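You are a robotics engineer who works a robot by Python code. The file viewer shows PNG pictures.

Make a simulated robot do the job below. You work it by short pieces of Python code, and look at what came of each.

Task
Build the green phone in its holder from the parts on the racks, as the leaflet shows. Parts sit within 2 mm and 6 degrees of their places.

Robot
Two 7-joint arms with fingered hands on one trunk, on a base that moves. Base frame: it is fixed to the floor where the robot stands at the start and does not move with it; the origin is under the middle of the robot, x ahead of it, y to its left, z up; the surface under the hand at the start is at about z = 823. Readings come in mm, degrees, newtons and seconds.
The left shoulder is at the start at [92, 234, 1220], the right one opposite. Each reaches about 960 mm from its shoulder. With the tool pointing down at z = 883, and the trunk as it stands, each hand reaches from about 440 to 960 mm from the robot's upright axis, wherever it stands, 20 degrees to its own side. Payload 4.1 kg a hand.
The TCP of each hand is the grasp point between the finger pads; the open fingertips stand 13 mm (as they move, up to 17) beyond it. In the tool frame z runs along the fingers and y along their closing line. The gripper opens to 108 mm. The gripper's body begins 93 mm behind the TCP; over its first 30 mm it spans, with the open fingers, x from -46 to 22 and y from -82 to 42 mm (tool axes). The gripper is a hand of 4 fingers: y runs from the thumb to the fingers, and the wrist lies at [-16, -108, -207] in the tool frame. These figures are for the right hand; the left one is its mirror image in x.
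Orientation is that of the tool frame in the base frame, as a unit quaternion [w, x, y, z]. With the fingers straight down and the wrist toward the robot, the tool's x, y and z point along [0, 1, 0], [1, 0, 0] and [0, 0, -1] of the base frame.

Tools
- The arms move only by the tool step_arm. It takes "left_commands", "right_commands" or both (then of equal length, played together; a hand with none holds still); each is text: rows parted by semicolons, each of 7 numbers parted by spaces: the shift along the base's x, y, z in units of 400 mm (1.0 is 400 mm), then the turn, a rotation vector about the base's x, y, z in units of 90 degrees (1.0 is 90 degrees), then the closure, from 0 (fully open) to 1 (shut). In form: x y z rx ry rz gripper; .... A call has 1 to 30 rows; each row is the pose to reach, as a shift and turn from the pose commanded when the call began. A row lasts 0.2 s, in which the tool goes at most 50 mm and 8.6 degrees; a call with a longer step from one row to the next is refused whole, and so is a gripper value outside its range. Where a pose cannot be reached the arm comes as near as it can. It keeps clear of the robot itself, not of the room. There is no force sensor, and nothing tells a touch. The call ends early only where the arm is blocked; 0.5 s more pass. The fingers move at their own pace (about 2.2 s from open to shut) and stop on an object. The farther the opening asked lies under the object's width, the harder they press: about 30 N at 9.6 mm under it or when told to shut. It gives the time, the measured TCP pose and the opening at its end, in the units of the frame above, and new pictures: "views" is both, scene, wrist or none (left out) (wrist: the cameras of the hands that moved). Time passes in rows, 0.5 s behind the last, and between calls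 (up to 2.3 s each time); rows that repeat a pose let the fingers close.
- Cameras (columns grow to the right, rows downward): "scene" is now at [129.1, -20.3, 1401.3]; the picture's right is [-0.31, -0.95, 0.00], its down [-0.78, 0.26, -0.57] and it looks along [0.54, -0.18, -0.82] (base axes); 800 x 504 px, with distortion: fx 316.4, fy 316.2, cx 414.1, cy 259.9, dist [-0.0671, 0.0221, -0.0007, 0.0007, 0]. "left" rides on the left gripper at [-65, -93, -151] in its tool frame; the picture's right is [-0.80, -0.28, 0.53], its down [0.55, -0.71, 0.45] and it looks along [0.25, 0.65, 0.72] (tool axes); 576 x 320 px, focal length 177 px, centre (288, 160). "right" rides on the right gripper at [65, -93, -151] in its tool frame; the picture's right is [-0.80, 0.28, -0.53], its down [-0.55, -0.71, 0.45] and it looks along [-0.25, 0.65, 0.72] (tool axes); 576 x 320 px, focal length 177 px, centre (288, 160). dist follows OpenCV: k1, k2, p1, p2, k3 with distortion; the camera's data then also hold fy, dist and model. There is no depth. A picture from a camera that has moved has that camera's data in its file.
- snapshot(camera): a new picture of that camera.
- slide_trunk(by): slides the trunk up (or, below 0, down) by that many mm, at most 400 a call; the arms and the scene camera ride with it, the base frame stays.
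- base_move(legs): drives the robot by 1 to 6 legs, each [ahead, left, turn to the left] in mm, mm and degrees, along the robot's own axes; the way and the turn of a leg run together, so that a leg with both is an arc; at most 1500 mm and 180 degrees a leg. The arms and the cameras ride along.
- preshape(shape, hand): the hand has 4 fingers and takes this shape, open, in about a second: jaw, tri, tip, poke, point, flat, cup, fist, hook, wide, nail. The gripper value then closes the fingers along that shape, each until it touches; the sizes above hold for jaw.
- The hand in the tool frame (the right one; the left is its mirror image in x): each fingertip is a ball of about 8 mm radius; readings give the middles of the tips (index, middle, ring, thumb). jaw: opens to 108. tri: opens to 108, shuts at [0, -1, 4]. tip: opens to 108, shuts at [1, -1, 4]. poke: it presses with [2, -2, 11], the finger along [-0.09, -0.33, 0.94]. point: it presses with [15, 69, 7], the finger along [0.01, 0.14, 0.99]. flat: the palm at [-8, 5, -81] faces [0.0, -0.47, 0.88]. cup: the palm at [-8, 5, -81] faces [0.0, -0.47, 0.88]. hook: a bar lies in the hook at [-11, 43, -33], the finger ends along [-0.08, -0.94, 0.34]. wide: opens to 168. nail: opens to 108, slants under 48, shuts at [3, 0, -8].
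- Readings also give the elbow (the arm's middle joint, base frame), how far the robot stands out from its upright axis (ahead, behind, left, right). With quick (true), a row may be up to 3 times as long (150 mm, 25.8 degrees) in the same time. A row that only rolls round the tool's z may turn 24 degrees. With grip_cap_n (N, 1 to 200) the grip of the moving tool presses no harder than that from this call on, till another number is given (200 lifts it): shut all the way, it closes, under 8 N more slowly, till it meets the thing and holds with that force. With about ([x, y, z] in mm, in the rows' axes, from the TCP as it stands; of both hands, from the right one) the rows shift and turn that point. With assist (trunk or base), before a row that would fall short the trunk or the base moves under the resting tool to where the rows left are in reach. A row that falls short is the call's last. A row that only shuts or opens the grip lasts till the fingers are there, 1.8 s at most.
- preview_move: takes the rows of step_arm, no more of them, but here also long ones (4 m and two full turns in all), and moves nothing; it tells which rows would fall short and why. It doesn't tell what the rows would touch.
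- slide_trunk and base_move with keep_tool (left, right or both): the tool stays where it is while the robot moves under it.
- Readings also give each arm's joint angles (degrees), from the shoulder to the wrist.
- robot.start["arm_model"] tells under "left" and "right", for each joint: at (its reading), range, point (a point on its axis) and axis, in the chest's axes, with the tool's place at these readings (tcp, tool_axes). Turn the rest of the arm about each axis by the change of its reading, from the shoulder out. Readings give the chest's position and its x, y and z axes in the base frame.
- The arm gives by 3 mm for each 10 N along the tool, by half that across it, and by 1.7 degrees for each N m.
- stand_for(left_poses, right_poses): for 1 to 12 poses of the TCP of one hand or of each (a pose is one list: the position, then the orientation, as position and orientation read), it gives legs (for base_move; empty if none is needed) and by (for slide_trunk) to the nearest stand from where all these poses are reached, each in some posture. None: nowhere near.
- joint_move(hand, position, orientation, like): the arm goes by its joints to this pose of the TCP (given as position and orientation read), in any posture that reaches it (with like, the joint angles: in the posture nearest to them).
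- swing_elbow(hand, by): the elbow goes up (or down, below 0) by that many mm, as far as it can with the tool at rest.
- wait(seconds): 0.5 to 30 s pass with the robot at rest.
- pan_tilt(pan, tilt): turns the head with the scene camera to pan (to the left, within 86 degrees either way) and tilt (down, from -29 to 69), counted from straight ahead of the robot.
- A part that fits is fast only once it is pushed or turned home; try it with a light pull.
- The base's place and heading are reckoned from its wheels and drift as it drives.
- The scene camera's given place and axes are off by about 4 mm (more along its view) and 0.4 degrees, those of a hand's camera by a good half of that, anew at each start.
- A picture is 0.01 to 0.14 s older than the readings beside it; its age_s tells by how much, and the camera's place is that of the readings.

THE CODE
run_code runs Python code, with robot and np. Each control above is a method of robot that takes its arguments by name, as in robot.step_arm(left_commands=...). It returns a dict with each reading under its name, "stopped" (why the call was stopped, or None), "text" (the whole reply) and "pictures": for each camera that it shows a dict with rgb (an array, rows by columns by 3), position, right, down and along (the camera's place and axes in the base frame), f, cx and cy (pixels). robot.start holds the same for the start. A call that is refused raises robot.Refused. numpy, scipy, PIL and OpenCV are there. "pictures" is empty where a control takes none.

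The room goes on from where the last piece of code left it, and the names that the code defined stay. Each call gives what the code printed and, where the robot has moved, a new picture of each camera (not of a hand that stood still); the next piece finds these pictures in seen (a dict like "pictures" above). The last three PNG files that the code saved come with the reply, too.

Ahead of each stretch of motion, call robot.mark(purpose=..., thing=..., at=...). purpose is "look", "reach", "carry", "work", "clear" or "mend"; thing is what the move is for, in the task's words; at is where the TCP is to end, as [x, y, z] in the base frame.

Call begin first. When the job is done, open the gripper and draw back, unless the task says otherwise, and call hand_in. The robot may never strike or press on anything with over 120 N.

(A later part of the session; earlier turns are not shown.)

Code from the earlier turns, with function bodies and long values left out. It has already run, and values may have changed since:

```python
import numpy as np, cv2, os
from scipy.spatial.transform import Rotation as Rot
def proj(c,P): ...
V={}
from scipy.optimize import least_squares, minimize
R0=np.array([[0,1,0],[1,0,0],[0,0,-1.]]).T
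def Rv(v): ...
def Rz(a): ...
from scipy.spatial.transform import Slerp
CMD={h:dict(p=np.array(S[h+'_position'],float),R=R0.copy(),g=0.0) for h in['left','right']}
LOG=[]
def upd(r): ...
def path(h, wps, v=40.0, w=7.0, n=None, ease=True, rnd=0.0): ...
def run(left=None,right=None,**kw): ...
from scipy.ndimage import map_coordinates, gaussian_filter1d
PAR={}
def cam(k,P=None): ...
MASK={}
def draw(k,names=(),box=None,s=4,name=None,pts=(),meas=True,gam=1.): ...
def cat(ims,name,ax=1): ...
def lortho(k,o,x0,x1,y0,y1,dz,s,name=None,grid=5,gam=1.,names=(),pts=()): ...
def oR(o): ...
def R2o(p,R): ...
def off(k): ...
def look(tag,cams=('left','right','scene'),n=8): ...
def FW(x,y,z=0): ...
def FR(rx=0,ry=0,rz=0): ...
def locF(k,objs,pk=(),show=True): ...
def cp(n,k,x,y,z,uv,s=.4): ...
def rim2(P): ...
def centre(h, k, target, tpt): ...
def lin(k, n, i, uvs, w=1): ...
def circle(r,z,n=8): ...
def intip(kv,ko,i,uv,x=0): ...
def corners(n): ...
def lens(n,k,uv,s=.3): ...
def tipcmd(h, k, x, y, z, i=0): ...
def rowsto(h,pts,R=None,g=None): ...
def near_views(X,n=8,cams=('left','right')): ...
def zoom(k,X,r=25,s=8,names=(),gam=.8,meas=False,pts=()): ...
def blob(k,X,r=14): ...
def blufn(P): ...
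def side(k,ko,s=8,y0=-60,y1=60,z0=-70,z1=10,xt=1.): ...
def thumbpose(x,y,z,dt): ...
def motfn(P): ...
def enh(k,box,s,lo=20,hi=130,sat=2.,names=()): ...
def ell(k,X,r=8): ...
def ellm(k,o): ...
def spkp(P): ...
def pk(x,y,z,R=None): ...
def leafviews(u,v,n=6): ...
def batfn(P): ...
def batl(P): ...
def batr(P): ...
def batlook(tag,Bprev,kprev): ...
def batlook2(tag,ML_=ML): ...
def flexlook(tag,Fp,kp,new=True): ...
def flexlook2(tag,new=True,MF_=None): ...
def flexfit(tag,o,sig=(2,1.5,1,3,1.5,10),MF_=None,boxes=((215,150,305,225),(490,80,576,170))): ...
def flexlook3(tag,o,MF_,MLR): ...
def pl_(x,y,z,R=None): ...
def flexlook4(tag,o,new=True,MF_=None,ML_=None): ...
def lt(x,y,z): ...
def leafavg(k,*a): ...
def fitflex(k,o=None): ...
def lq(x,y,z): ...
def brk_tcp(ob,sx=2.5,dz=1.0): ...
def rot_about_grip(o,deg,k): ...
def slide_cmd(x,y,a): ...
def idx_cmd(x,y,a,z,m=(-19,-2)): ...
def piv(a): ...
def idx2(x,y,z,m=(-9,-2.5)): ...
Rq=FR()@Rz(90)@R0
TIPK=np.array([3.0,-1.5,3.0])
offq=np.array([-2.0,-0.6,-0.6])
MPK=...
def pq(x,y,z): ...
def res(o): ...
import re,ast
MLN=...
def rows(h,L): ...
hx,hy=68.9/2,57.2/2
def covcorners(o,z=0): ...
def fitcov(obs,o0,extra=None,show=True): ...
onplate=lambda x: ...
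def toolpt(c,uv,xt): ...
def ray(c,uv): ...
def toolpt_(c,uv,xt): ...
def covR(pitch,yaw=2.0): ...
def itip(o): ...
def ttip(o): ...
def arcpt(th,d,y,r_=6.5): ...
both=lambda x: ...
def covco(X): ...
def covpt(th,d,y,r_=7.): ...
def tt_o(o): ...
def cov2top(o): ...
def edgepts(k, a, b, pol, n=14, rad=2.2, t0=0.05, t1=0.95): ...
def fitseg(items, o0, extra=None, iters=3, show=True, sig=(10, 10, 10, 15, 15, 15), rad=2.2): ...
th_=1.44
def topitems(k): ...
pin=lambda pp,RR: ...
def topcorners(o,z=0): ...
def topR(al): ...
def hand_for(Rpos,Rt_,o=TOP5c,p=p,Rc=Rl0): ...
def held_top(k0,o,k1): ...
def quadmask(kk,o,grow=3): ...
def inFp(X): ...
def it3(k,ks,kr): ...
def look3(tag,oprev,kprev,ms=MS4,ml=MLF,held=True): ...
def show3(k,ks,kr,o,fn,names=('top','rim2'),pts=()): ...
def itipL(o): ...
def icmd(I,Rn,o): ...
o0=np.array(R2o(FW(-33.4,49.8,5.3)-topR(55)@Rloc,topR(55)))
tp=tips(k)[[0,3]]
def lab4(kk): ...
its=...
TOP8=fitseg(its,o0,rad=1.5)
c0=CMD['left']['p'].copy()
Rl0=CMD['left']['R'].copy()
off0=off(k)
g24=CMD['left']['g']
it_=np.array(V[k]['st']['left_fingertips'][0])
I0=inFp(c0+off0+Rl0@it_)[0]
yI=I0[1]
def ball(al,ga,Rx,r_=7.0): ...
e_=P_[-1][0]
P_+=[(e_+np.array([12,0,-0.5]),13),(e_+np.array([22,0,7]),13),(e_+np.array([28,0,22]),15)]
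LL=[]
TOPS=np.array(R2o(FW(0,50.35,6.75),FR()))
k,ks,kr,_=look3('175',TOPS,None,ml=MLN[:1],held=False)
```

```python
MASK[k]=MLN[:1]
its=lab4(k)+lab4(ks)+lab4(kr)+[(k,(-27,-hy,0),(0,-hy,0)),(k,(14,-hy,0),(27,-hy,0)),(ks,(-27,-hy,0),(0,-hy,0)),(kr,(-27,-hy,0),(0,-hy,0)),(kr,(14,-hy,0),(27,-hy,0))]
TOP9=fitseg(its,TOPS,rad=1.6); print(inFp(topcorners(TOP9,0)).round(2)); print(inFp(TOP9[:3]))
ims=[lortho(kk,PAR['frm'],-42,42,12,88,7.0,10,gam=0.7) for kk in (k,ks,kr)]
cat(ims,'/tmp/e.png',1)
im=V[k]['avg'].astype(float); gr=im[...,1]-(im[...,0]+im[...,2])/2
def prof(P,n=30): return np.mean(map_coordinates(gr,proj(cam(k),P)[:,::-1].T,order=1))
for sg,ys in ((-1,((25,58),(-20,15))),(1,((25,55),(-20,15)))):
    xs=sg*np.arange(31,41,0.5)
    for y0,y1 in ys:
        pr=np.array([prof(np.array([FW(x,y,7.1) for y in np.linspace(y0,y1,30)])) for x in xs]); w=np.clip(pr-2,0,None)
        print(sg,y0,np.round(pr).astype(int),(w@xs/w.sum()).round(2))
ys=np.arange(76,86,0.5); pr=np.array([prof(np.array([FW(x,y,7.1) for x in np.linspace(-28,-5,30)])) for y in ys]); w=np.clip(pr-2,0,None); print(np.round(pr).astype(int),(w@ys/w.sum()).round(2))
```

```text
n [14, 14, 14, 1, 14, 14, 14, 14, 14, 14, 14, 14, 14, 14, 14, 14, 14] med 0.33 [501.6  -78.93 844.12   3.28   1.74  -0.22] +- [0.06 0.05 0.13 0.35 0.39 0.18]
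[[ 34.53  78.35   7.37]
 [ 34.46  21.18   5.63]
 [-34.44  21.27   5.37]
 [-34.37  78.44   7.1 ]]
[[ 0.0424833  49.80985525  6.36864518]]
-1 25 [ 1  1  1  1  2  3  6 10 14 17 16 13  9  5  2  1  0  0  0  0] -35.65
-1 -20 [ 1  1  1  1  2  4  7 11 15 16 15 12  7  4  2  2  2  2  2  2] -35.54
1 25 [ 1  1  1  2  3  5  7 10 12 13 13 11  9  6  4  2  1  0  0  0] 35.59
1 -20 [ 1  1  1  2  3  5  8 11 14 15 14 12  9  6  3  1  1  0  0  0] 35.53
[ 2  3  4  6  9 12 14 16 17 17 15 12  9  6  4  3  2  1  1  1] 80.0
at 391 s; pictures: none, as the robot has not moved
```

View /tmp/e.png

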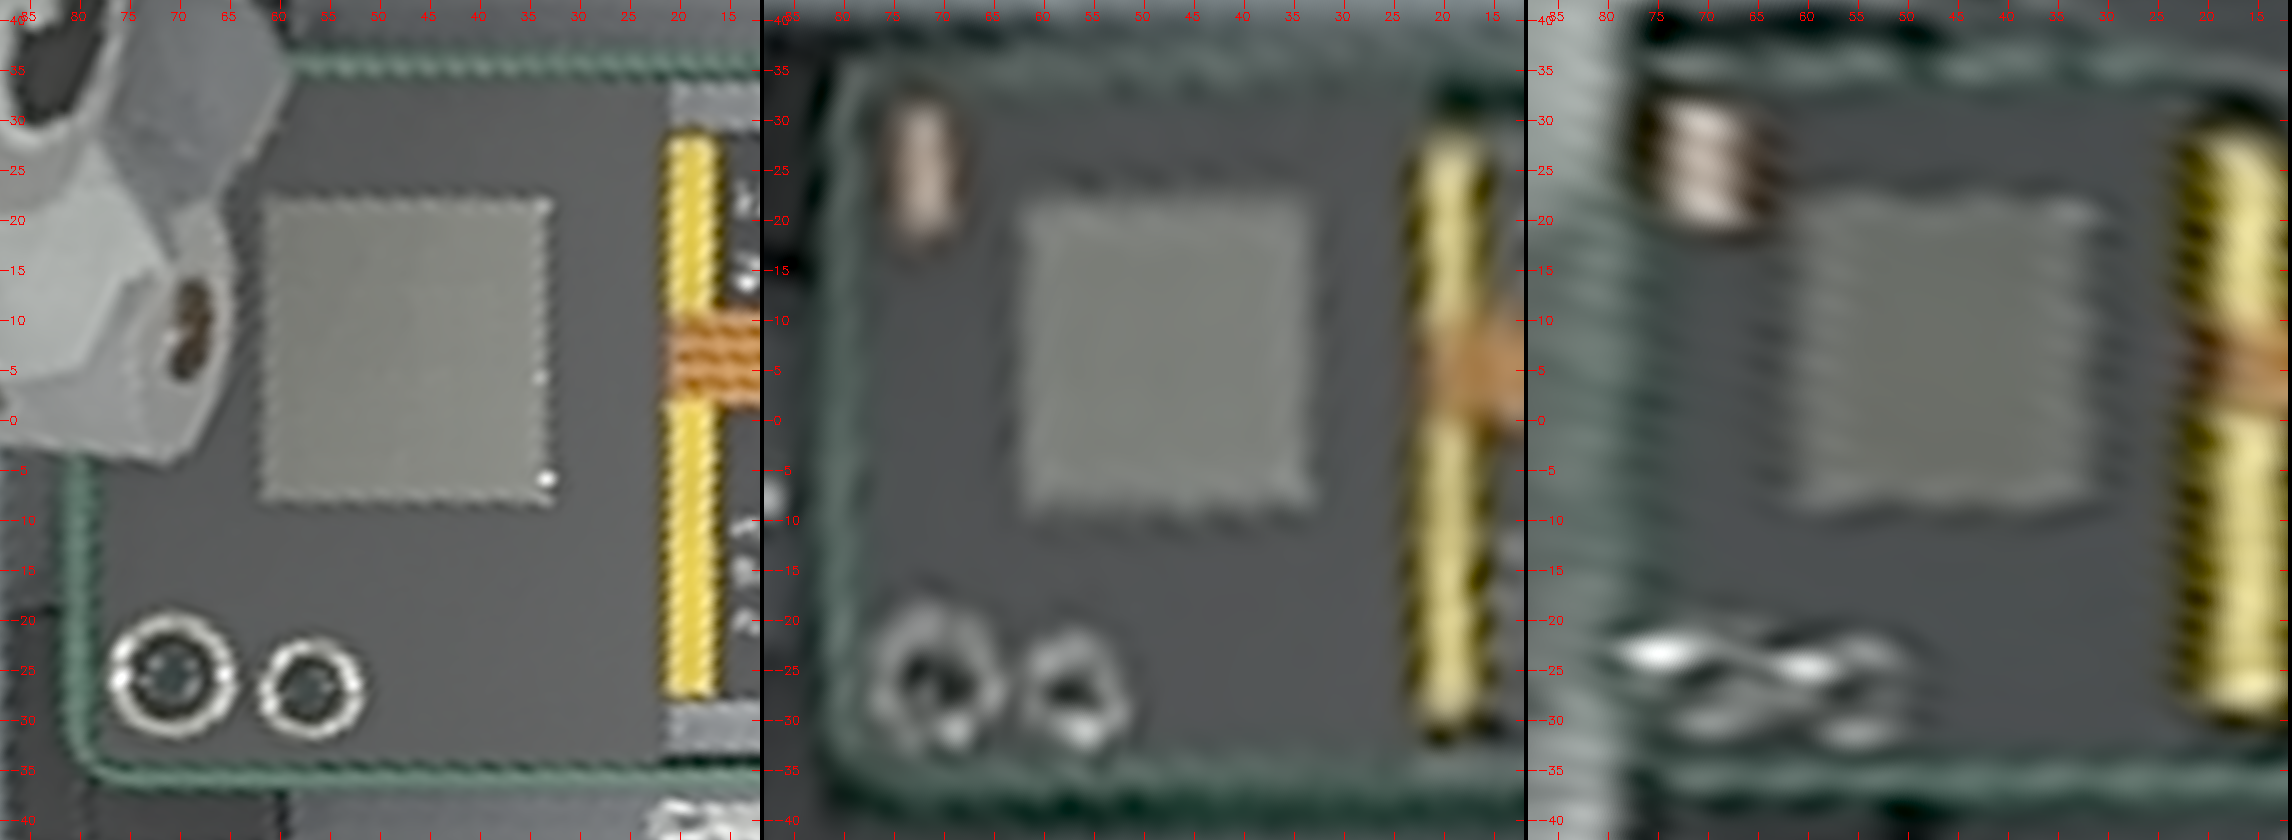

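```python
for i,t in enumerate(LOG):
    if not isinstance(t,str): continue
    for h in ('left','right'):
        m=re.search(h+r'_shape: (\w+)',t)
        if m and m.group(1) in('tri','jaw','tip'):
            op=float(re.search(h+r'_opening: ([\d.\-]+)',t).group(1))
            ps=re.search(h+r'_position: (\[.*\])',t).group(1)
            ft=ast.literal_eval(re.search(h+r'_fingertips: (\[\[.*\]\])',t).group(1))
            ck=re.search(r'clock: ([\d.]+)',t).group(1)
            key=(h,ps,op)
            if i>0 and ps in LOG[i-1] and abs(op-float(re.search(h+r'_opening: ([\d.\-]+)',LOG[i-1]).group(1)))<1.0: continue
            print(i,ck,h[0],m.group(1),op,ps,ft[0],ft[1],ft[3])
print(PAR['backd'],PAR['back'],PAR['rA'],PAR['rAd'],PAR['brdd'])
```

```text
3.6] [5.1, -42.6, 2.9]
54 111.0 l tri 70.0 [590.4, 99.4, 874.2] [-9.5, 42.8, 4.2] [9.1, 43.7, 3.6] [5.1, -42.6, 2.9]
55 114.5 l tri 70.0 [590.3, 99.3, 874.3] [-9.5, 42.8, 4.2] [9.1, 43.7, 3.6] [5.1, -42.6, 2.9]
56 116.6 l tri 70.0 [590.1, 99.4, 874.4] [-9.5, 42.8, 4.2] [9.1, 43.7, 3.6] [5.1, -42.6, 2.9]
57 119.1 l tri 70.0 [590.4, 99.4, 874.4] [-9.5, 42.8, 4.2] [9.1, 43.7, 3.6] [5.1, -42.6, 2.9]
58 120.6 l tri 70.0 [590.3, 98.9, 874.5] [-9.5, 42.8, 4.2] [9.1, 43.7, 3.6] [5.1, -42.6, 2.9]
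59 121.7 l tri 70.0 [590.5, 99.6, 874.4] [-9.5, 42.8, 4.2] [9.1, 43.7, 3.6] [5.1, -42.6, 2.9]
60 123.6 l tri 70.0 [589.9, 99.2, 874.4] [-9.5, 42.8, 4.2] [9.1, 43.7, 3.6] [5.1, -42.6, 2.9]
61 125.7 l tri 70.0 [590.0, 99.5, 874.4] [-9.5, 42.8, 4.2] [9.1, 43.7, 3.6] [5.1, -42.6, 2.9]
62 128.2 l tri 70.0 [590.0, 99.4, 874.4] [-9.5, 42.8, 4.2] [9.1, 43.7, 3.6] [5.1, -42.6, 2.9]
63 131.9 l tri 70.0 [590.4, 99.5, 874.3] [-9.5, 42.8, 4.2] [9.1, 43.7, 3.6] [5.1, -42.6, 2.9]
65 137.5 l tri 70.0 [590.2, 99.5, 874.4] [-9.5, 42.8, 4.2] [9.1, 43.7, 3.6] [5.1, -42.6, 2.9]
66 138.4 l tri 70.0 [590.1, 99.6, 874.6] [-9.5, 42.8, 4.2] [9.1, 43.7, 3.6] [5.1, -42.6, 2.9]
67 139.1 l tri 70.0 [590.3, 99.4, 874.4] [-9.5, 42.8, 4.2] [9.1, 43.7, 3.6] [5.1, -42.6, 2.9]
68 142.0 l tri 70.0 [590.4, 99.5, 874.3] [-9.5, 42.8, 4.2] [9.1, 43.7, 3.6] [5.1, -42.6, 2.9]
69 143.1 l tri 70.0 [590.2, 99.6, 874.5] [-9.5, 42.8, 4.2] [9.1, 43.7, 3.6] [5.1, -42.6, 2.9]
70 143.6 l tri 70.0 [590.3, 99.5, 874.3] [-9.5, 42.8, 4.2] [9.1, 43.7, 3.6] [5.1, -42.6, 2.9]
71 145.1 l tri 70.0 [590.3, 99.5, 874.4] [-9.5, 42.8, 4.2] [9.1, 43.7, 3.6] [5.1, -42.6, 2.9]
72 146.4 l tri 70.0 [590.3, 99.5, 874.3] [-9.5, 42.8, 4.2] [9.1, 43.7, 3.6] [5.1, -42.6, 2.9]
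73 147.0 l tri 70.0 [590.4, 99.4, 874.4] [-9.5, 42.8, 4.2] [9.1, 43.7, 3.6] [5.1, -42.6, 2.9]
74 149.3 l tri 70.0 [590.5, 99.4, 874.4] [-9.5, 42.8, 4.2] [9.1, 43.7, 3.6] [5.1, -42.6, 2.9]
75 150.4 l tri 70.0 [590.4, 99.4, 874.3] [-9.5, 42.8, 4.2] [9.1, 43.7, 3.6] [5.1, -42.6, 2.9]
76 152.3 l tri 70.0 [590.3, 99.5, 874.3] [-9.5, 42.8, 4.2] [9.1, 43.7, 3.6] [5.1, -42.6, 2.9]
77 155.2 l tri 70.0 [590.4, 99.4, 874.3] [-9.5, 42.8, 4.2] [9.1, 43.7, 3.6] [5.1, -42.6, 2.9]
78 156.5 l tri 70.0 [590.4, 99.5, 874.3] [-9.5, 42.8, 4.2] [9.1, 43.7, 3.6] [5.1, -42.6, 2.9]
79 157.4 l tri 70.0 [590.4, 99.4, 874.3] [-9.5, 42.8, 4.2] [9.1, 43.7, 3.6] [5.1, -42.6, 2.9]
80 159.3 l tri 70.0 [590.3, 99.4, 874.4] [-9.5, 42.8, 4.2] [9.1, 43.7, 3.6] [5.1, -42.6, 2.9]
81 161.5 l tri 70.0 [590.4, 99.4, 874.4] [-9.5, 42.8, 4.2] [9.1, 43.7, 3.6] [5.1, -42.6, 2.9]
82 162.7 l tri 70.0 [590.4, 99.5, 874.3] [-9.5, 42.8, 4.2] [9.1, 43.7, 3.6] [5.1, -42.6, 2.9]
83 164.2 l tri 70.0 [590.4, 99.4, 874.4] [-9.5, 42.8, 4.2] [9.1, 43.7, 3.6] [5.1, -42.6, 2.9]
84 167.9 l tri 70.0 [590.4, 99.4, 874.3] [-9.5, 42.8, 4.2] [9.1, 43.7, 3.6] [5.1, -42.6, 2.9]
85 168.8 l tri 70.0 [590.3, 99.6, 874.4] [-9.5, 42.8, 4.2] [9.1, 43.7, 3.6] [5.1, -42.6, 2.9]
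86 169.3 l tri 70.0 [590.1, 99.5, 874.5] [-9.5, 42.8, 4.2] [9.1, 43.7, 3.6] [5.1, -42.6, 2.9]
87 170.7 l tri 70.0 [590.4, 99.5, 874.4] [-9.5, 42.8, 4.2] [9.1, 43.7, 3.6] [5.1, -42.6, 2.9]
88 172.2 l tri 70.0 [590.3, 99.3, 874.3] [-9.5, 42.8, 4.2] [9.1, 43.7, 3.6] [5.1, -42.6, 2.9]
89 174.9 l tri 70.0 [590.4, 99.4, 874.3] [-9.5, 42.8, 4.2] [9.1, 43.7, 3.6] [5.1, -42.6, 2.9]
90 176.6 l tri 70.0 [589.8, 99.6, 874.8] [-9.5, 42.8, 4.2] [9.1, 43.7, 3.6] [5.1, -42.6, 2.9]
91 178.6 l tri 70.0 [590.1, 99.9, 874.8] [-9.5, 42.8, 4.2] [9.1, 43.7, 3.6] [5.1, -42.6, 2.9]
92 180.0 l tri 70.0 [590.5, 98.4, 874.6] [-9.5, 42.8, 4.2] [9.1, 43.7, 3.6] [5.1, -42.6, 2.9]
93 181.2 l tri 70.0 [590.2, 98.6, 874.7] [-9.5, 42.8, 4.2] [9.1, 43.7, 3.6] [5.1, -42.6, 2.9]
94 183.4 l tri 70.0 [592.4, 82.4, 852.6] [-9.5, 42.8, 4.2] [9.1, 43.7, 3.6] [5.1, -42.6, 2.9]
95 186.1 l tri 53.3 [592.2, 81.8, 842.1] [-10.1, 34.1, 4.4] [9.5, 33.5, 4.3] [3.0, -34.8, 3.4]
96 189.4 l tri 53.0 [503.7, -146.4, 862.9] [-10.1, 34.1, 4.4] [9.5, 33.5, 4.3] [3.0, -34.8, 3.4]
97 190.5 l tri 53.7 [506.2, -142.8, 860.0] [-8.6, 33.8, 4.0] [9.5, 33.5, 4.3] [2.7, -36.1, 3.0]
98 191.4 l tri 54.1 [505.0, -145.8, 859.4] [-8.6, 33.8, 4.0] [9.5, 33.5, 4.3] [2.7, -36.1, 3.0]
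99 192.3 l tri 54.0 [505.4, -143.3, 858.9] [-8.6, 33.8, 4.0] [9.5, 33.5, 4.3] [4.6, -37.8, 2.9]
100 193.2 l tri 53.9 [507.1, -144.2, 859.3] [-9.6, 33.3, 3.9] [9.5, 33.5, 4.3] [2.7, -35.8, 3.1]
101 195.1 l tri 62.2 [507.0, -144.0, 859.0] [-9.2, 38.2, 4.0] [8.7, 39.2, 4.0] [4.1, -38.6, 3.2]
102 198.6 l tri 30.6 [506.4, -148.0, 857.1] [-9.5, 23.2, 3.8] [8.9, 22.3, 3.7] [1.2, -24.5, 3.4]
103 199.5 l tri 30.6 [506.1, -147.1, 856.7] [-9.5, 23.2, 3.8] [8.9, 22.3, 3.7] [0.5, -22.4, 2.1]
104 202.0 l tri 58.1 [586.8, 68.5, 881.4] [-8.9, 37.4, 4.0] [8.9, 37.4, 3.6] [3.7, -38.3, 2.7]
105 205.7 l tri 58.1 [588.4, 68.3, 881.1] [-8.9, 37.4, 4.0] [8.9, 37.4, 3.6] [3.7, -38.3, 2.7]
106 206.8 l tri 58.1 [588.3, 68.3, 881.1] [-8.9, 37.4, 4.0] [8.9, 37.4, 3.6] [3.7, -38.3, 2.7]
107 208.3 l tri 58.1 [588.1, 68.3, 881.2] [-8.9, 37.4, 4.0] [8.9, 37.4, 3.6] [3.7, -38.3, 2.7]
108 209.5 l tri 58.1 [588.3, 68.4, 881.2] [-8.9, 37.4, 4.0] [8.9, 37.4, 3.6] [3.7, -38.3, 2.7]
109 211.6 l tri 58.1 [588.2, 68.3, 881.1] [-8.9, 37.4, 4.0] [8.9, 37.4, 3.6] [3.7, -38.3, 2.7]
110 212.7 l tri 58.1 [588.3, 68.4, 881.2] [-8.9, 37.4, 4.0] [8.9, 37.4, 3.6] [3.7, -38.3, 2.7]
111 213.2 l tri 58.1 [588.3, 68.4, 881.1] [-8.9, 37.4, 4.0] [8.9, 37.4, 3.6] [3.7, -38.3, 2.7]
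112 214.3 l tri 58.1 [588.3, 68.5, 881.1] [-8.9, 37.4, 4.0] [8.9, 37.4, 3.6] [3.7, -38.3, 2.7]
113 215.9 l tri 58.1 [588.1, 68.2, 881.3] [-8.9, 37.4, 4.0] [8.9, 37.4, 3.6] [3.7, -38.3, 2.7]
114 217.0 l tri 58.1 [588.3, 68.3, 881.1] [-8.9, 37.4, 4.0] [8.9, 37.4, 3.6] [3.7, -38.3, 2.7]
115 218.0 l tri 58.1 [588.4, 68.4, 881.1] [-8.9, 37.4, 4.0] [8.9, 37.4, 3.6] [3.7, -38.3, 2.7]
128 246.2 r tri 57.8 [534.4, -330.2, 853.8] [8.7, 27.0, 4.2] [-9.6, 26.9, 4.6] [-5.0, -47.5, 2.5]
129 248.0 r tri 31.6 [537.0, -328.8, 842.4] [8.8, 23.6, 4.0] [-8.8, 24.3, 4.8] [-0.6, -22.5, 3.2]
130 248.8 r tri 31.8 [541.4, -328.8, 841.6] [8.8, 23.6, 4.0] [-8.8, 24.3, 4.8] [-1.5, -23.9, 2.8]
131 250.3 r tri 17.7 [540.9, -328.0, 841.5] [10.5, 16.0, 3.6] [-10.0, 17.1, 4.1] [-1.2, -17.3, 2.9]
132 251.6 r tri 16.2 [540.8, -325.2, 859.8] [10.5, 16.0, 3.6] [-9.1, 16.6, 4.3] [-1.2, -17.3, 2.9]
133 256.5 r tri 0.0 [497.9, -196.8, 866.1] [9.4, 5.2, 5.1] [-9.7, 1.9, 2.4] [2.2, -3.9, 2.9]
134 259.8 r tri 0.0 [510.9, -294.8, 868.5] [9.5, 4.8, 4.1] [-8.6, 1.6, 3.1] [2.2, -3.9, 2.9]
154 308.4 r tri 0.0 [511.8, -277.7, 846.3] [10.3, 4.1, 3.8] [-9.5, 1.1, 3.4] [2.2, -5.2, 1.7]
155 311.1 r tri 0.0 [475.9, -245.8, 839.2] [9.1, 2.9, 4.2] [-9.8, 1.2, 1.6] [1.4, -5.2, 3.4]
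156 312.6 r tri 0.0 [458.5, -255.9, 838.8] [9.1, 2.9, 4.2] [-9.7, -0.1, 1.3] [1.4, -5.2, 3.4]
157 315.9 r tri 0.0 [530.7, -243.1, 839.5] [10.1, 3.9, 4.0] [-9.7, -0.1, 1.3] [1.6, -4.9, 1.6]
158 318.4 r tri 0.0 [474.9, -249.1, 839.4] [10.1, 3.9, 4.0] [-9.7, -0.1, 1.3] [1.6, -4.9, 1.6]
159 319.7 r tri 0.0 [462.5, -245.0, 839.4] [10.1, 3.9, 4.0] [-9.7, -0.1, 1.3] [1.6, -4.9, 1.6]
160 321.7 r tri 0.0 [445.2, -237.2, 872.8] [9.8, 3.9, 3.3] [-9.7, -0.1, 1.3] [2.1, -4.8, 1.7]
173 349.1 l tri 81.8 [640.6, -135.3, 853.9] [-9.6, 48.1, 3.9] [10.1, 47.8, 4.0] [5.1, -48.7, 3.3]
174 350.2 l tri 79.0 [639.4, -138.1, 838.1] [-8.8, 46.8, 3.6] [10.1, 46.5, 3.8] [5.0, -45.7, 3.0]
175 351.3 l tri 66.2 [639.6, -137.9, 838.4] [-9.3, 38.5, 4.2] [10.1, 39.5, 4.4] [4.9, -43.1, 3.0]
176 352.4 l tri 53.8 [639.0, -135.8, 844.0] [-9.4, 34.3, 3.5] [9.6, 30.9, 4.4] [3.7, -37.1, 3.0]
177 355.1 l tri 0.0 [497.4, -81.6, 863.0] [-10.0, 3.3, 3.7] [9.0, 2.0, 4.4] [-0.2, -4.9, 2.7]
178 358.5 l tri 0.0 [567.3, -131.7, 879.7] [-10.2, 3.2, 4.3] [9.0, 2.0, 4.4] [-1.6, -6.0, 3.0]
[ 74.62616414 164.8059585    0.90253087] [489.43039752  77.43082488 834.121063     1.84424665  -0.25792432   0.11678738] [532.59967909  79.11940212 823.36540815   3.36290076] [206.2262213  180.70024145] [64.27862205 45.45173808 14.5401444  10.96000815 14.94387473 27.24286652  1.5572955 ]
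at 391 s; pictures: none, as the robot has not moved
```

```python
for i,t in enumerate(LOG[:22]):
    out=[]
    for h in ('left',):
        sh=re.search(h+r'_shape: (\w+)',t).group(1)
        op=float(re.search(h+r'_opening: ([\d.\-]+)',t).group(1))
        ps=re.search(h+r'_position: (\[.*\])',t).group(1); q=re.search(h+r'_orientation: (\[.*\])',t).group(1)
        ft=ast.literal_eval(re.search(h+r'_fingertips: (\[\[.*\]\])',t).group(1))
        print(i,re.search(r'clock: ([\d.]+)',t).group(1),sh,op,ps,q,ft[0],ft[1],ft[3])
for i in range(22,36):
    t=LOG[i];h='left'
    print(i,re.search(r'clock: ([\d.]+)',t).group(1),re.search(h+r'_shape: (\w+)',t).group(1),re.search(h+r'_opening: ([\d.\-]+)',t).group(1),re.search(h+r'_position: (\[.*\])',t).group(1))
print(robot.start['text'][:200] if 'text' in robot.start else '')
```

```text
0 4.4 jaw 107.6 [607.1, -37.4, 926.4] [0.004, 0.676, 0.737, -0.001] [-9.3, 59.9, 4.3] [9.9, 60.7, 4.5] [7.3, -61.1, 2.0]
1 6.7 jaw 107.6 [607.1, -37.9, 926.6] [0.004, 0.676, 0.737, -0.001] [-9.3, 59.9, 4.3] [10.7, 61.7, 4.4] [7.3, -61.1, 2.0]
2 10.2 jaw 107.6 [607.0, -37.9, 926.6] [0.004, 0.676, 0.737, -0.001] [-9.3, 59.9, 4.3] [10.3, 62.0, 3.6] [7.3, -61.1, 2.0]
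3 13.3 tri 85.0 [635.9, -52.6, 869.6] [0.002, 0.636, 0.772, -0.001] [-8.5, 44.6, 4.2] [9.6, 44.1, 3.8] [6.0, -52.4, 2.7]
4 15.4 tri 75.1 [639.8, -54.1, 842.6] [0.002, 0.636, 0.772, -0.001] [-8.5, 44.6, 4.2] [9.6, 44.1, 3.8] [4.9, -46.2, 2.7]
5 16.7 tri 61.5 [640.0, -53.8, 843.1] [0.002, 0.636, 0.772, -0.001] [-10.0, 38.1, 3.7] [8.3, 38.1, 4.6] [4.5, -38.6, 2.2]
6 19.6 tri 0.0 [500.3, -86.9, 867.3] [0.005, 0.679, 0.734, -0.005] [-10.8, 3.7, 5.0] [8.4, 4.1, 4.6] [-0.8, -8.7, 4.7]
7 22.5 tri 0.0 [500.7, -86.8, 867.4] [0.005, 0.679, 0.734, -0.005] [-10.3, 3.6, 4.3] [9.5, 2.7, 4.0] [-1.4, -5.3, 3.0]
8 24.1 tri 0.0 [500.3, -86.5, 867.7] [0.005, 0.679, 0.734, -0.005] [-10.3, 3.6, 4.3] [9.5, 2.7, 4.0] [-1.4, -5.3, 3.0]
9 25.0 tri 0.0 [500.5, -86.6, 867.4] [0.005, 0.679, 0.734, -0.005] [-10.3, 3.6, 4.3] [9.5, 2.7, 4.0] [-1.4, -5.3, 3.0]
10 26.4 tri 0.0 [500.6, -86.7, 867.5] [0.005, 0.679, 0.734, -0.005] [-10.3, 3.6, 4.3] [9.5, 2.7, 4.0] [-1.4, -5.3, 3.0]
11 30.2 nail 24.5 [632.3, -39.9, 849.1] [0.002, 0.644, 0.765, 0.0] [-2.1, 19.2, -7.6] [8.9, -3.5, -50.7] [-0.1, -20.5, -8.6]
12 32.3 nail 24.4 [634.2, -40.4, 837.7] [0.01, 0.644, 0.765, 0.007] [-1.4, 19.5, -8.4] [8.9, -3.5, -50.7] [0.2, -20.0, -9.2]
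13 33.0 nail 17.5 [634.4, -40.7, 836.9] [0.009, 0.643, 0.766, 0.01] [-1.9, 14.7, -9.3] [8.8, -3.6, -51.7] [-0.5, -14.5, -10.1]
14 35.6 nail 50.6 [639.9, -37.0, 844.2] [0.008, 0.643, 0.766, 0.011] [0.9, 32.2, -5.5] [8.9, -3.5, -51.4] [2.1, -32.7, -8.1]
15 37.6 nail 50.6 [641.0, -39.2, 834.9] [0.008, 0.643, 0.766, 0.011] [0.9, 32.2, -5.5] [8.9, -3.5, -51.4] [2.1, -32.7, -8.1]
16 38.7 nail 41.6 [640.9, -38.9, 835.1] [0.008, 0.643, 0.766, 0.011] [0.2, 28.0, -7.6] [9.2, -4.5, -55.9] [0.6, -30.2, -8.7]
17 39.7 nail 33.3 [640.2, -40.2, 847.2] [0.008, 0.643, 0.766, 0.011] [-1.7, 20.2, -8.3] [8.8, -2.6, -61.8] [-0.1, -25.6, -9.7]
18 41.9 nail 0.0 [640.3, -39.4, 861.2] [0.008, 0.643, 0.766, 0.01] [-3.9, 5.0, -6.5] [9.6, -3.3, -58.8] [-2.4, -7.9, -8.9]
19 46.2 tri 54.3 [633.4, -42.4, 853.2] [0.019, 0.998, 0.059, 0.0] [-9.0, 35.3, 4.2] [8.9, 35.7, 4.5] [3.1, -35.0, 2.5]
20 48.2 tri 56.9 [633.8, -42.9, 839.6] [0.016, 0.998, 0.059, 0.0] [-9.0, 35.3, 4.2] [8.6, 36.5, 4.7] [4.0, -37.2, 2.2]
21 49.5 tri 42.9 [633.8, -42.6, 839.1] [0.016, 0.998, 0.059, 0.0] [-9.5, 27.6, 3.9] [8.9, 28.2, 3.8] [1.3, -29.8, 2.2]
22 50.4 tri 42.0 [633.6, -41.2, 848.5]
23 53.1 tri 41.3 [500.6, -77.4, 858.8]
24 54.0 tri 40.9 [501.7, -76.1, 856.6]
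25 54.9 tri 41.3 [501.1, -75.3, 855.1]
26 56.4 tri 51.5 [501.2, -74.9, 855.3]
27 59.3 tri 8.9 [500.3, -75.7, 855.2]
28 62.2 tri 66.7 [642.5, 91.2, 873.7]
29 66.5 tri 70.0 [642.4, 90.8, 873.6]
30 68.1 tri 70.0 [642.4, 90.8, 873.6]
31 70.0 tri 70.0 [642.4, 90.8, 873.6]
32 71.5 tri 70.0 [642.3, 90.8, 873.6]
33 72.2 tri 70.0 [642.3, 90.8, 873.6]
34 74.1 tri 70.0 [642.4, 90.8, 873.7]
35 75.0 tri 70.0 [642.3, 91.0, 873.7]
clock: 0.0
left_position: [689.7, 37.8, 1157.3]
left_orientation: [0.001, 0.708, 0.707, -0.001]
left_opening: 107.6
left_shape: jaw
left_fingertips: [[-9.3, 59.9, 4.3], [9.9, 60.7, 4.5], [28.5, 62.3,
at 391 s; pictures: none, as the robot has not moved
```

```python
print(pq(0,50,16.25), FW(0,50,16.25)-Rq@TIPK-offq, Rq.round(3), CMD['right'])
BK=PAR['back'].copy()
Rb=Rz(BK[3])@R0
offl=np.array([-1.5,0.4,0.8])
ph=BK[:3]+np.array([0,0,45.])-offl
cl=CMD['left']
La=path('left',[(cl['p']+np.array([-8,40,14]),Slerp([0,1],Rot.from_matrix([cl['R'],Rb]))(0.3).as_matrix(),cl['g']),(ph,Rb,cl['g'])],rnd=15)
print(len(La)); print(robot.preview_move(left_commands=rows('left',La))['text'])
Lb=La+[(BK[:3]+np.array([0,0,4.5])-offl,Rb,0.3),(BK[:3]+np.array([0,0,22])-offl,Rb,0.3)]+[(BK[:3]+(FW(0,0,0)-BK[:3])*np.array([s_,s_,0])+np.array([0,0,24])-offl,Rz(3.35)@R0,0.3) for s_ in (0.2,0.4,0.6,0.8,1.0)]+[(FW(0,0,13)-offl,Rz(3.35)@R0,0.3)]
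print(robot.preview_move(left_commands=rows('left',Lb))['text'])
```

```text
[505.55718033 -77.72526694 857.9359996 ] [506.45547787 -76.4706907  857.6059996 ] [[-0.998 -0.058  0.   ]
 [-0.058  0.998  0.   ]
 [ 0.     0.    -1.   ]] {'p': array([ 505.59073721, -318.13325115,  887.6859996 ]), 'R': array([[-0.9982948 , -0.05837368,  0.        ],
       [-0.05837368,  0.9982948 , -0.        ],
       [-0.        , -0.        , -1.        ]]), 'g': 0.0}
6
every row is in reach
left fingertips at the last pose, as now bent (base frame): [[509.0, 76.0, 887.0], [484.0, 85.0, 932.0], [481.0, 103.0, 940.0], [469.0, 76.0, 889.0]]
every row is in reach
left fingertips at the last pose, as now bent (base frame): [[524.0, -129.0, 858.0], [499.0, -121.0, 903.0], [495.0, -103.0, 911.0], [484.0, -131.0, 860.0]]
at 391 s; pictures: scene
```

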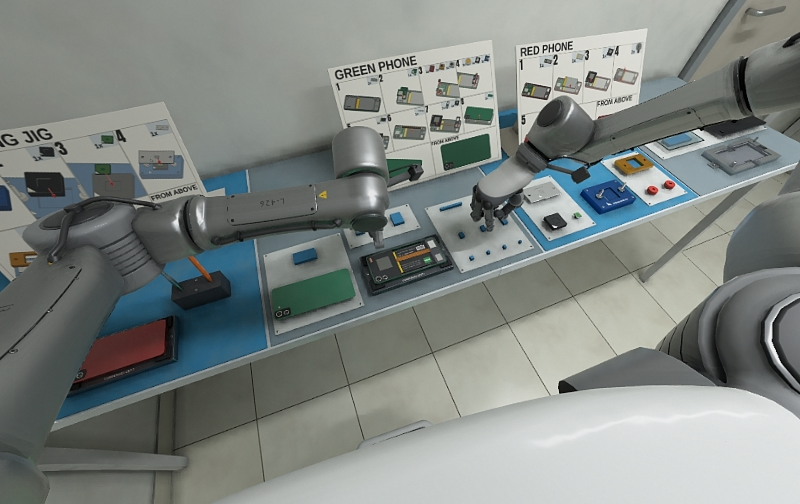

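```python
Lr=path('right',[(pq(-12,-20,42),Rq,0.0),(pq(-16,50,24),Rq,0.0)],v=42,rnd=25)
Lr=[(CMD['right']['p'].copy(),Rq,0.0)]+Lr
def pressrows(x,y,zc,over=6.0): return [(pq(x,y,z),Rq,0.0) for z in (zc+2.5,zc-1,zc-over+2,zc-over,zc-over,zc-over+1.8,zc-over+3.6,zc-0.3,zc+3.5)]
zc=6.75+9.5
Lr+=pressrows(-16,50,zc)+[(pq(-6,50,zc+7),Rq,0.0),(pq(10,50,zc+7),Rq,0.0)]+pressrows(16,50,zc)+[(pq(16,46,zc+11),Rq,0.0)]
print(len(La),len(Lr))
robot.mark(purpose='work',thing='top cover',at=[float(x) for x in (pq(16,50,zc)+offq).round(1)])
r=run(left=La,right=Lr)
look('176',('left','scene','right'))
k,ks,kr='176left','176scene','176right'
a=draw(k,[],box=(120,60,576,320),s=3,meas=False,gam=0.7); b=draw(kr,[],box=(200,90,456,320),s=3,meas=False,gam=0.7)
cat([a,b],'/tmp/f.png',1)
```

```text
6 30
left p [489.   77.1 879.9] err [-1.9  0.1  1.6] rot err [-0.08  0.08  0.1 ] open 23.8 tips [[-1.1, 20.1, -6.8], [9.1, -3.8, -52.7], [27.1, -6.9, -59.7], [-0.3, -20.3, -8.9]] 
   q [61.5, 44.5, -88.7, 139.0, 23.7, -97.8, 109.7] elbow [401.0, 429.2, 1099.8]
right p [519.9 -81.5 869.4] err [-1.9 -0.7  0.5] rot err [-0.01  0.34 -0.02] open 0.1 tips [[3.4, 0.8, 3.7], [-10.4, -3.7, -50.9], [-26.9, -8.2, -59.8], [6.2, -2.8, -44.2]] 
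   q [92.6, 53.1, -124.8, 104.9, -22.3, 18.3, 91.4] elbow [420.0, -426.4, 1286.4]
t 397.4 chest [9.3, 3.2, 1207.2] base [-3.6, 2.1, -0.1]
at 397 s; pictures: scene, right, left
```

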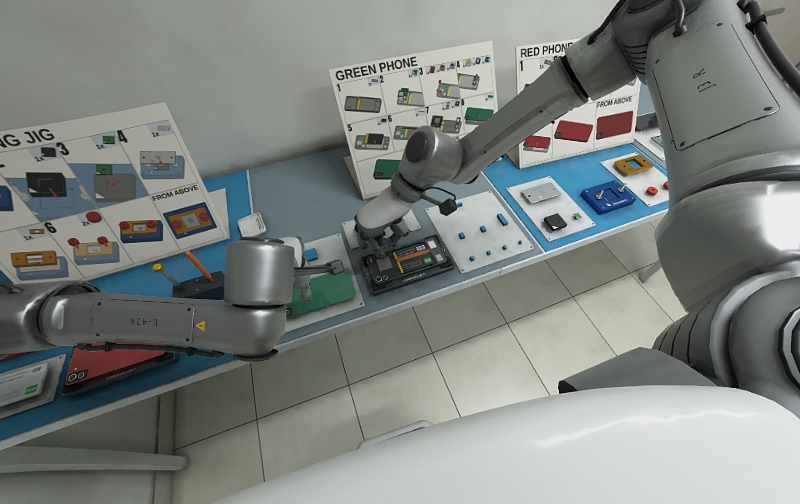

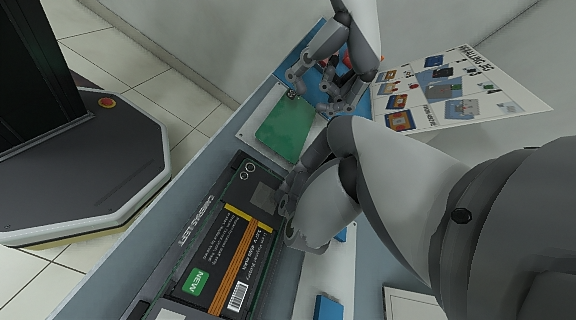

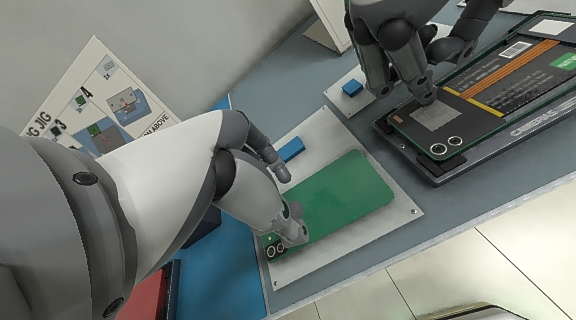

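```python
MRH=[(338,0),(500,0),(478,55),(440,75),(440,105),(412,105),(400,88),(372,102),(355,60)]
MASK[k]=MLN[:1]+[MRH]
locF(k,['rA','rB','rim2','batl','brkl','back'])
MASK[kr]=MPK+[[(280,55),(335,0),(385,0),(385,115),(315,120),(285,97)]]
locF(kr,['rA','rim2','batl','brkl','back'])
its=lab4(k)+lab4(kr)[:2]+[(kr,(-7,12.1,0),(3,12.1,0))]
T10=fitseg(its,TOPS,rad=1.6); print(inFp(topcorners(T10,0)).round(2)); print(inFp(T10[:3]))
ims=[lortho(kk,PAR['frm'],-42,42,12,88,6.75,11,gam=0.7) for kk in (k,kr,'175left')]
cat(ims,'/tmp/g.png',1)
def ringc(kk,x0,y0,rr,z=6.9):
    im=V[kk]['avg'].astype(float).mean(2); c=cam(kk); th=np.linspace(0,2*np.pi,48,endpoint=False)
    def sc(q):
        P=np.array([FW(q[0]+q[2]*np.cos(t),q[1]+q[2]*np.sin(t),z) for t in th]); return -np.mean(np.minimum(map_coordinates(im,proj(c,P)[:,::-1].T,order=1),170))
    return minimize(sc,[x0,y0,rr],method='Nelder-Mead',options=dict(xatol=0.01,initial_simplex=np.array([x0,y0,rr])+np.vstack([np.zeros(3),np.eye(3)*0.5]))).x.round(2)
for kk in ('175left',k,kr): print(kk,ringc(kk,-25.6,71,5.6),ringc(kk,-26.9,57.3,4.6))
```

```text
n 170 med px 0.089 out 0.0
  v_176left [-1.02  0.93 -0.54  0.02 -0.15 -0.08] +- [0.16 0.19 0.12 0.04 0.04 0.02]
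n 97 med px 0.149 out 0.02
  v_176right [-0.62 -0.07  0.53 -0.03 -0.07 -0.14] +- [0.32 0.26 0.15 0.06 0.08 0.07]
n [10, 14, 6, 14, 14, 14, 14] med 0.06 [501.91 -78.42 844.16   3.22   0.1    0.01] +- [0.07 0.05 0.1  0.38 0.48 0.34]
[[ 34.9   78.82   6.45]
 [ 34.77  21.62   6.35]
 [-34.13  21.78   6.36]
 [-34.    78.98   6.46]]
[[ 0.38329364 50.30177874  6.40578422]]
175left [-25.57  70.74   5.41] [-26.98  56.84   4.28]
176left [-25.72  71.84   5.41] [-26.81  58.01   4.34]
176right [-25.61  71.07   5.43] [-26.84  57.29   4.22]
at 397 s; pictures: none, as the robot has not moved
```

View /tmp/g.png

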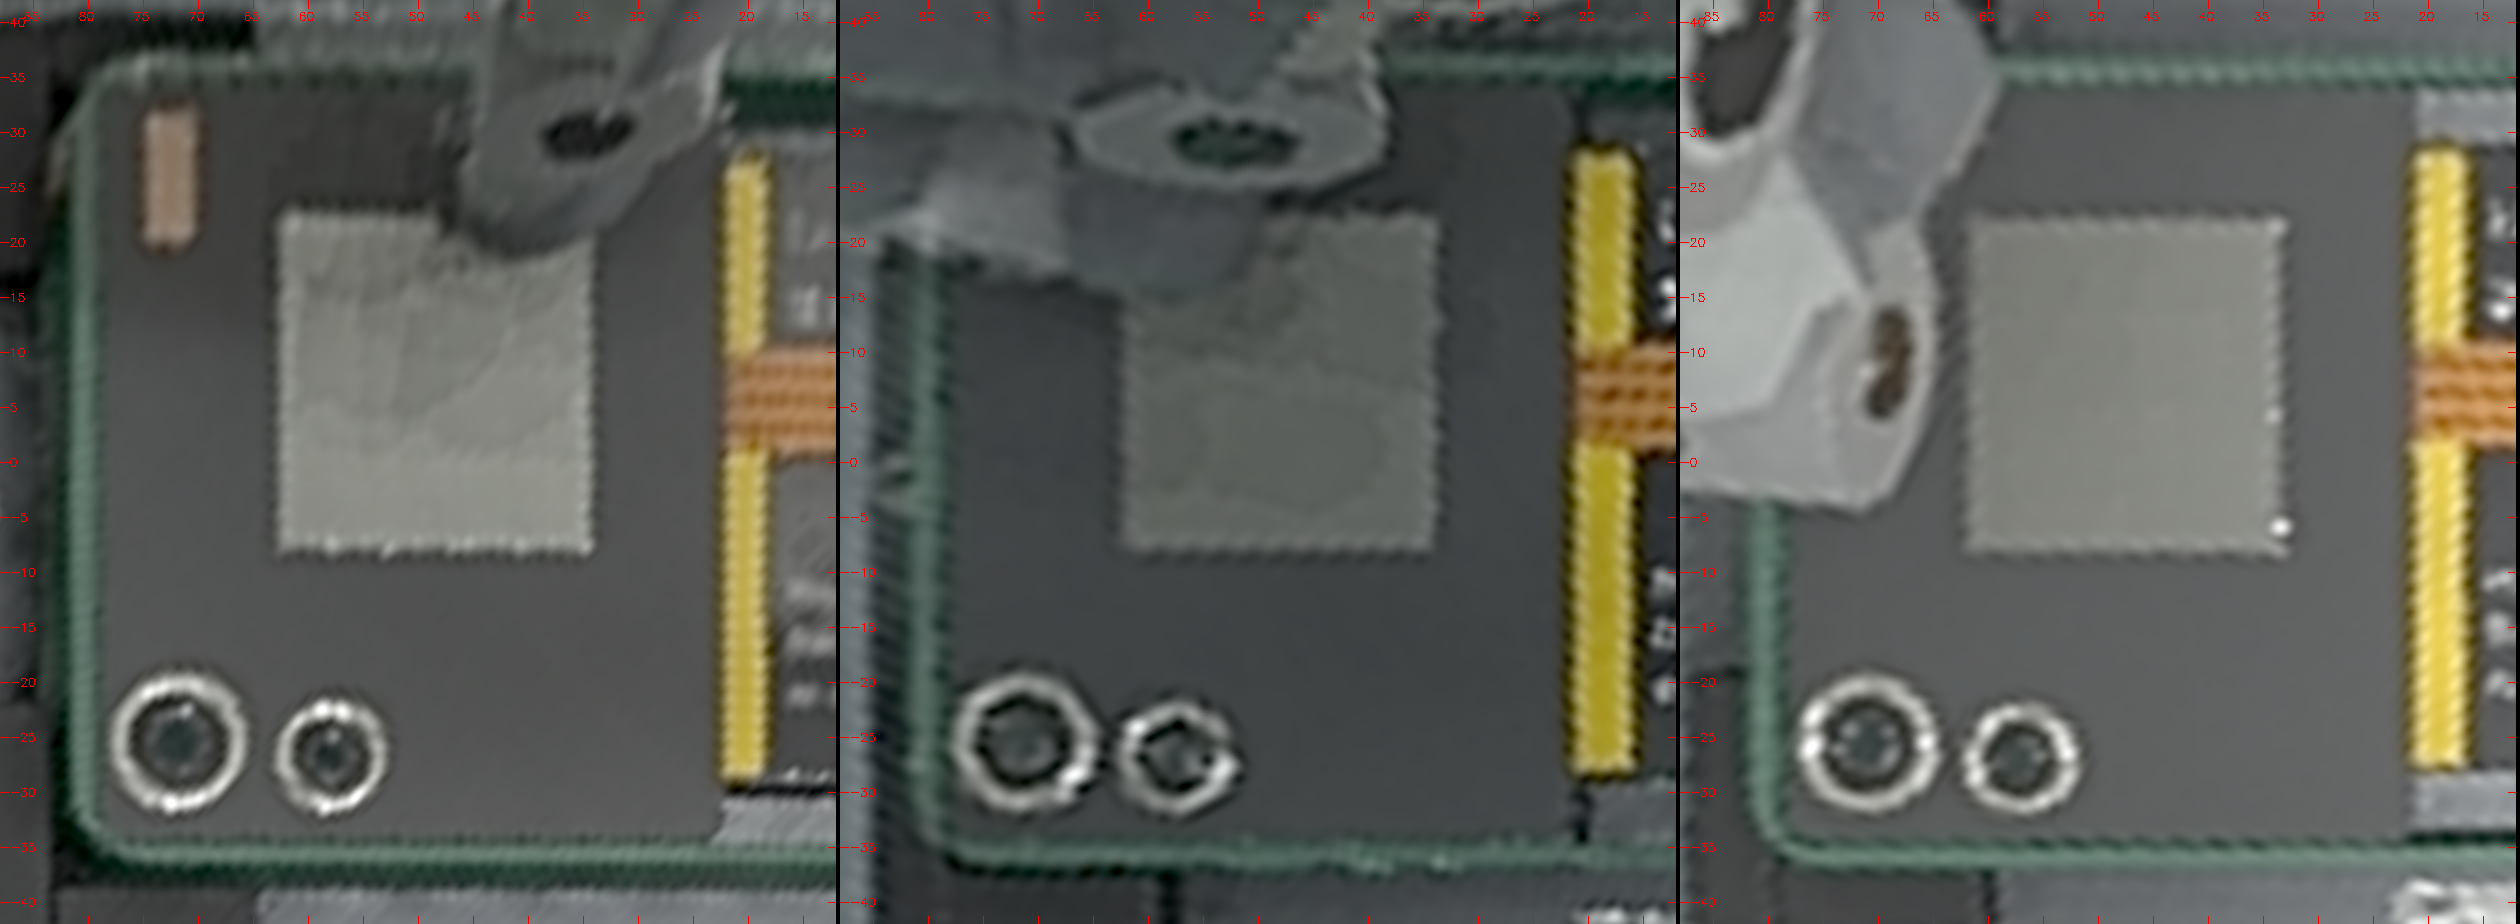

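```python
zc=6.4+9.5
Lr=[(pq(x,y,z),Rq,0.0) for x,y,z in ((12,47,zc+4),(10,47,zc),(10,47,zc-2),(10,45.5,zc-2),(10,43,zc-2),(10,42.5,zc),(10,41,zc+5))]
robot.mark(purpose='work',thing='top cover',at=[float(x) for x in (Lr[4][0]+offq).round(1)])
r=run(right=Lr)
PARK=np.array([505.6,-318.1,887.7])
robot.mark(purpose='clear',thing='top cover',at=[503.5,-319,887.])
r=run(right=path('right',[(pq(8,10,38),Rq,0.0),(PARK,Rq,0.0)],v=42,rnd=15))
robot.mark(purpose='reach',thing='back cover',at=[float(x) for x in (BK[:3]+[0,0,4.5]).round(1)])
r=robot.preshape(shape='tri',hand='left'); upd(r); CMD['left']['g']=0.0
print(r['left_opening'],r['left_fingertips'],r['left_position'])
look('177',('left','scene','right'))
k,ks,kr='177left','177scene','177right'
draw(k,[],box=(120,60,576,320),s=4,meas=False,gam=0.7,name='/tmp/h.png');
```

```text
right p [514.9 -88.6 863. ] err [-1.2 -2.5  0.4] rot err [ 0.11  0.23 -0.02] open 0.1 tips [[1.9, -0.3, 3.2], [-10.4, -3.7, -50.9], [-26.9, -8.2, -59.8], [6.2, -2.8, -44.2]] 
   q [91.8, 53.9, -125.0, 105.5, -22.8, 17.8, 90.7] elbow [415.7, -434.6, 1281.4]
t 399.3 chest [9.1, 3.2, 1207.2] base [-3.6, 2.1, -0.1]
right p [ 503.  -319.9  888.4] err [-2.6 -1.8  0.7] rot err [ 0.22  0.35 -0.02] open 0.1 tips [[2.9, 0.1, 3.1], [-10.4, -3.7, -50.9], [-26.9, -8.2, -59.8], [6.2, -2.8, -44.2]] 
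   q [85.9, 81.3, -124.0, 100.5, -24.9, 41.5, 71.3] elbow [282.6, -559.4, 1295.4]
t 401.3 chest [9.8, 3.2, 1207.3] base [-3.6, 2.1, -0.1]
105.1 [[-9.3, 58.2, 4.7], [9.9, 57.7, 4.3], [27.1, -6.9, -59.7], [6.8, -59.0, 2.7]] [489.0, 77.0, 879.8]
at 402 s; pictures: scene, right, left, h.png
```

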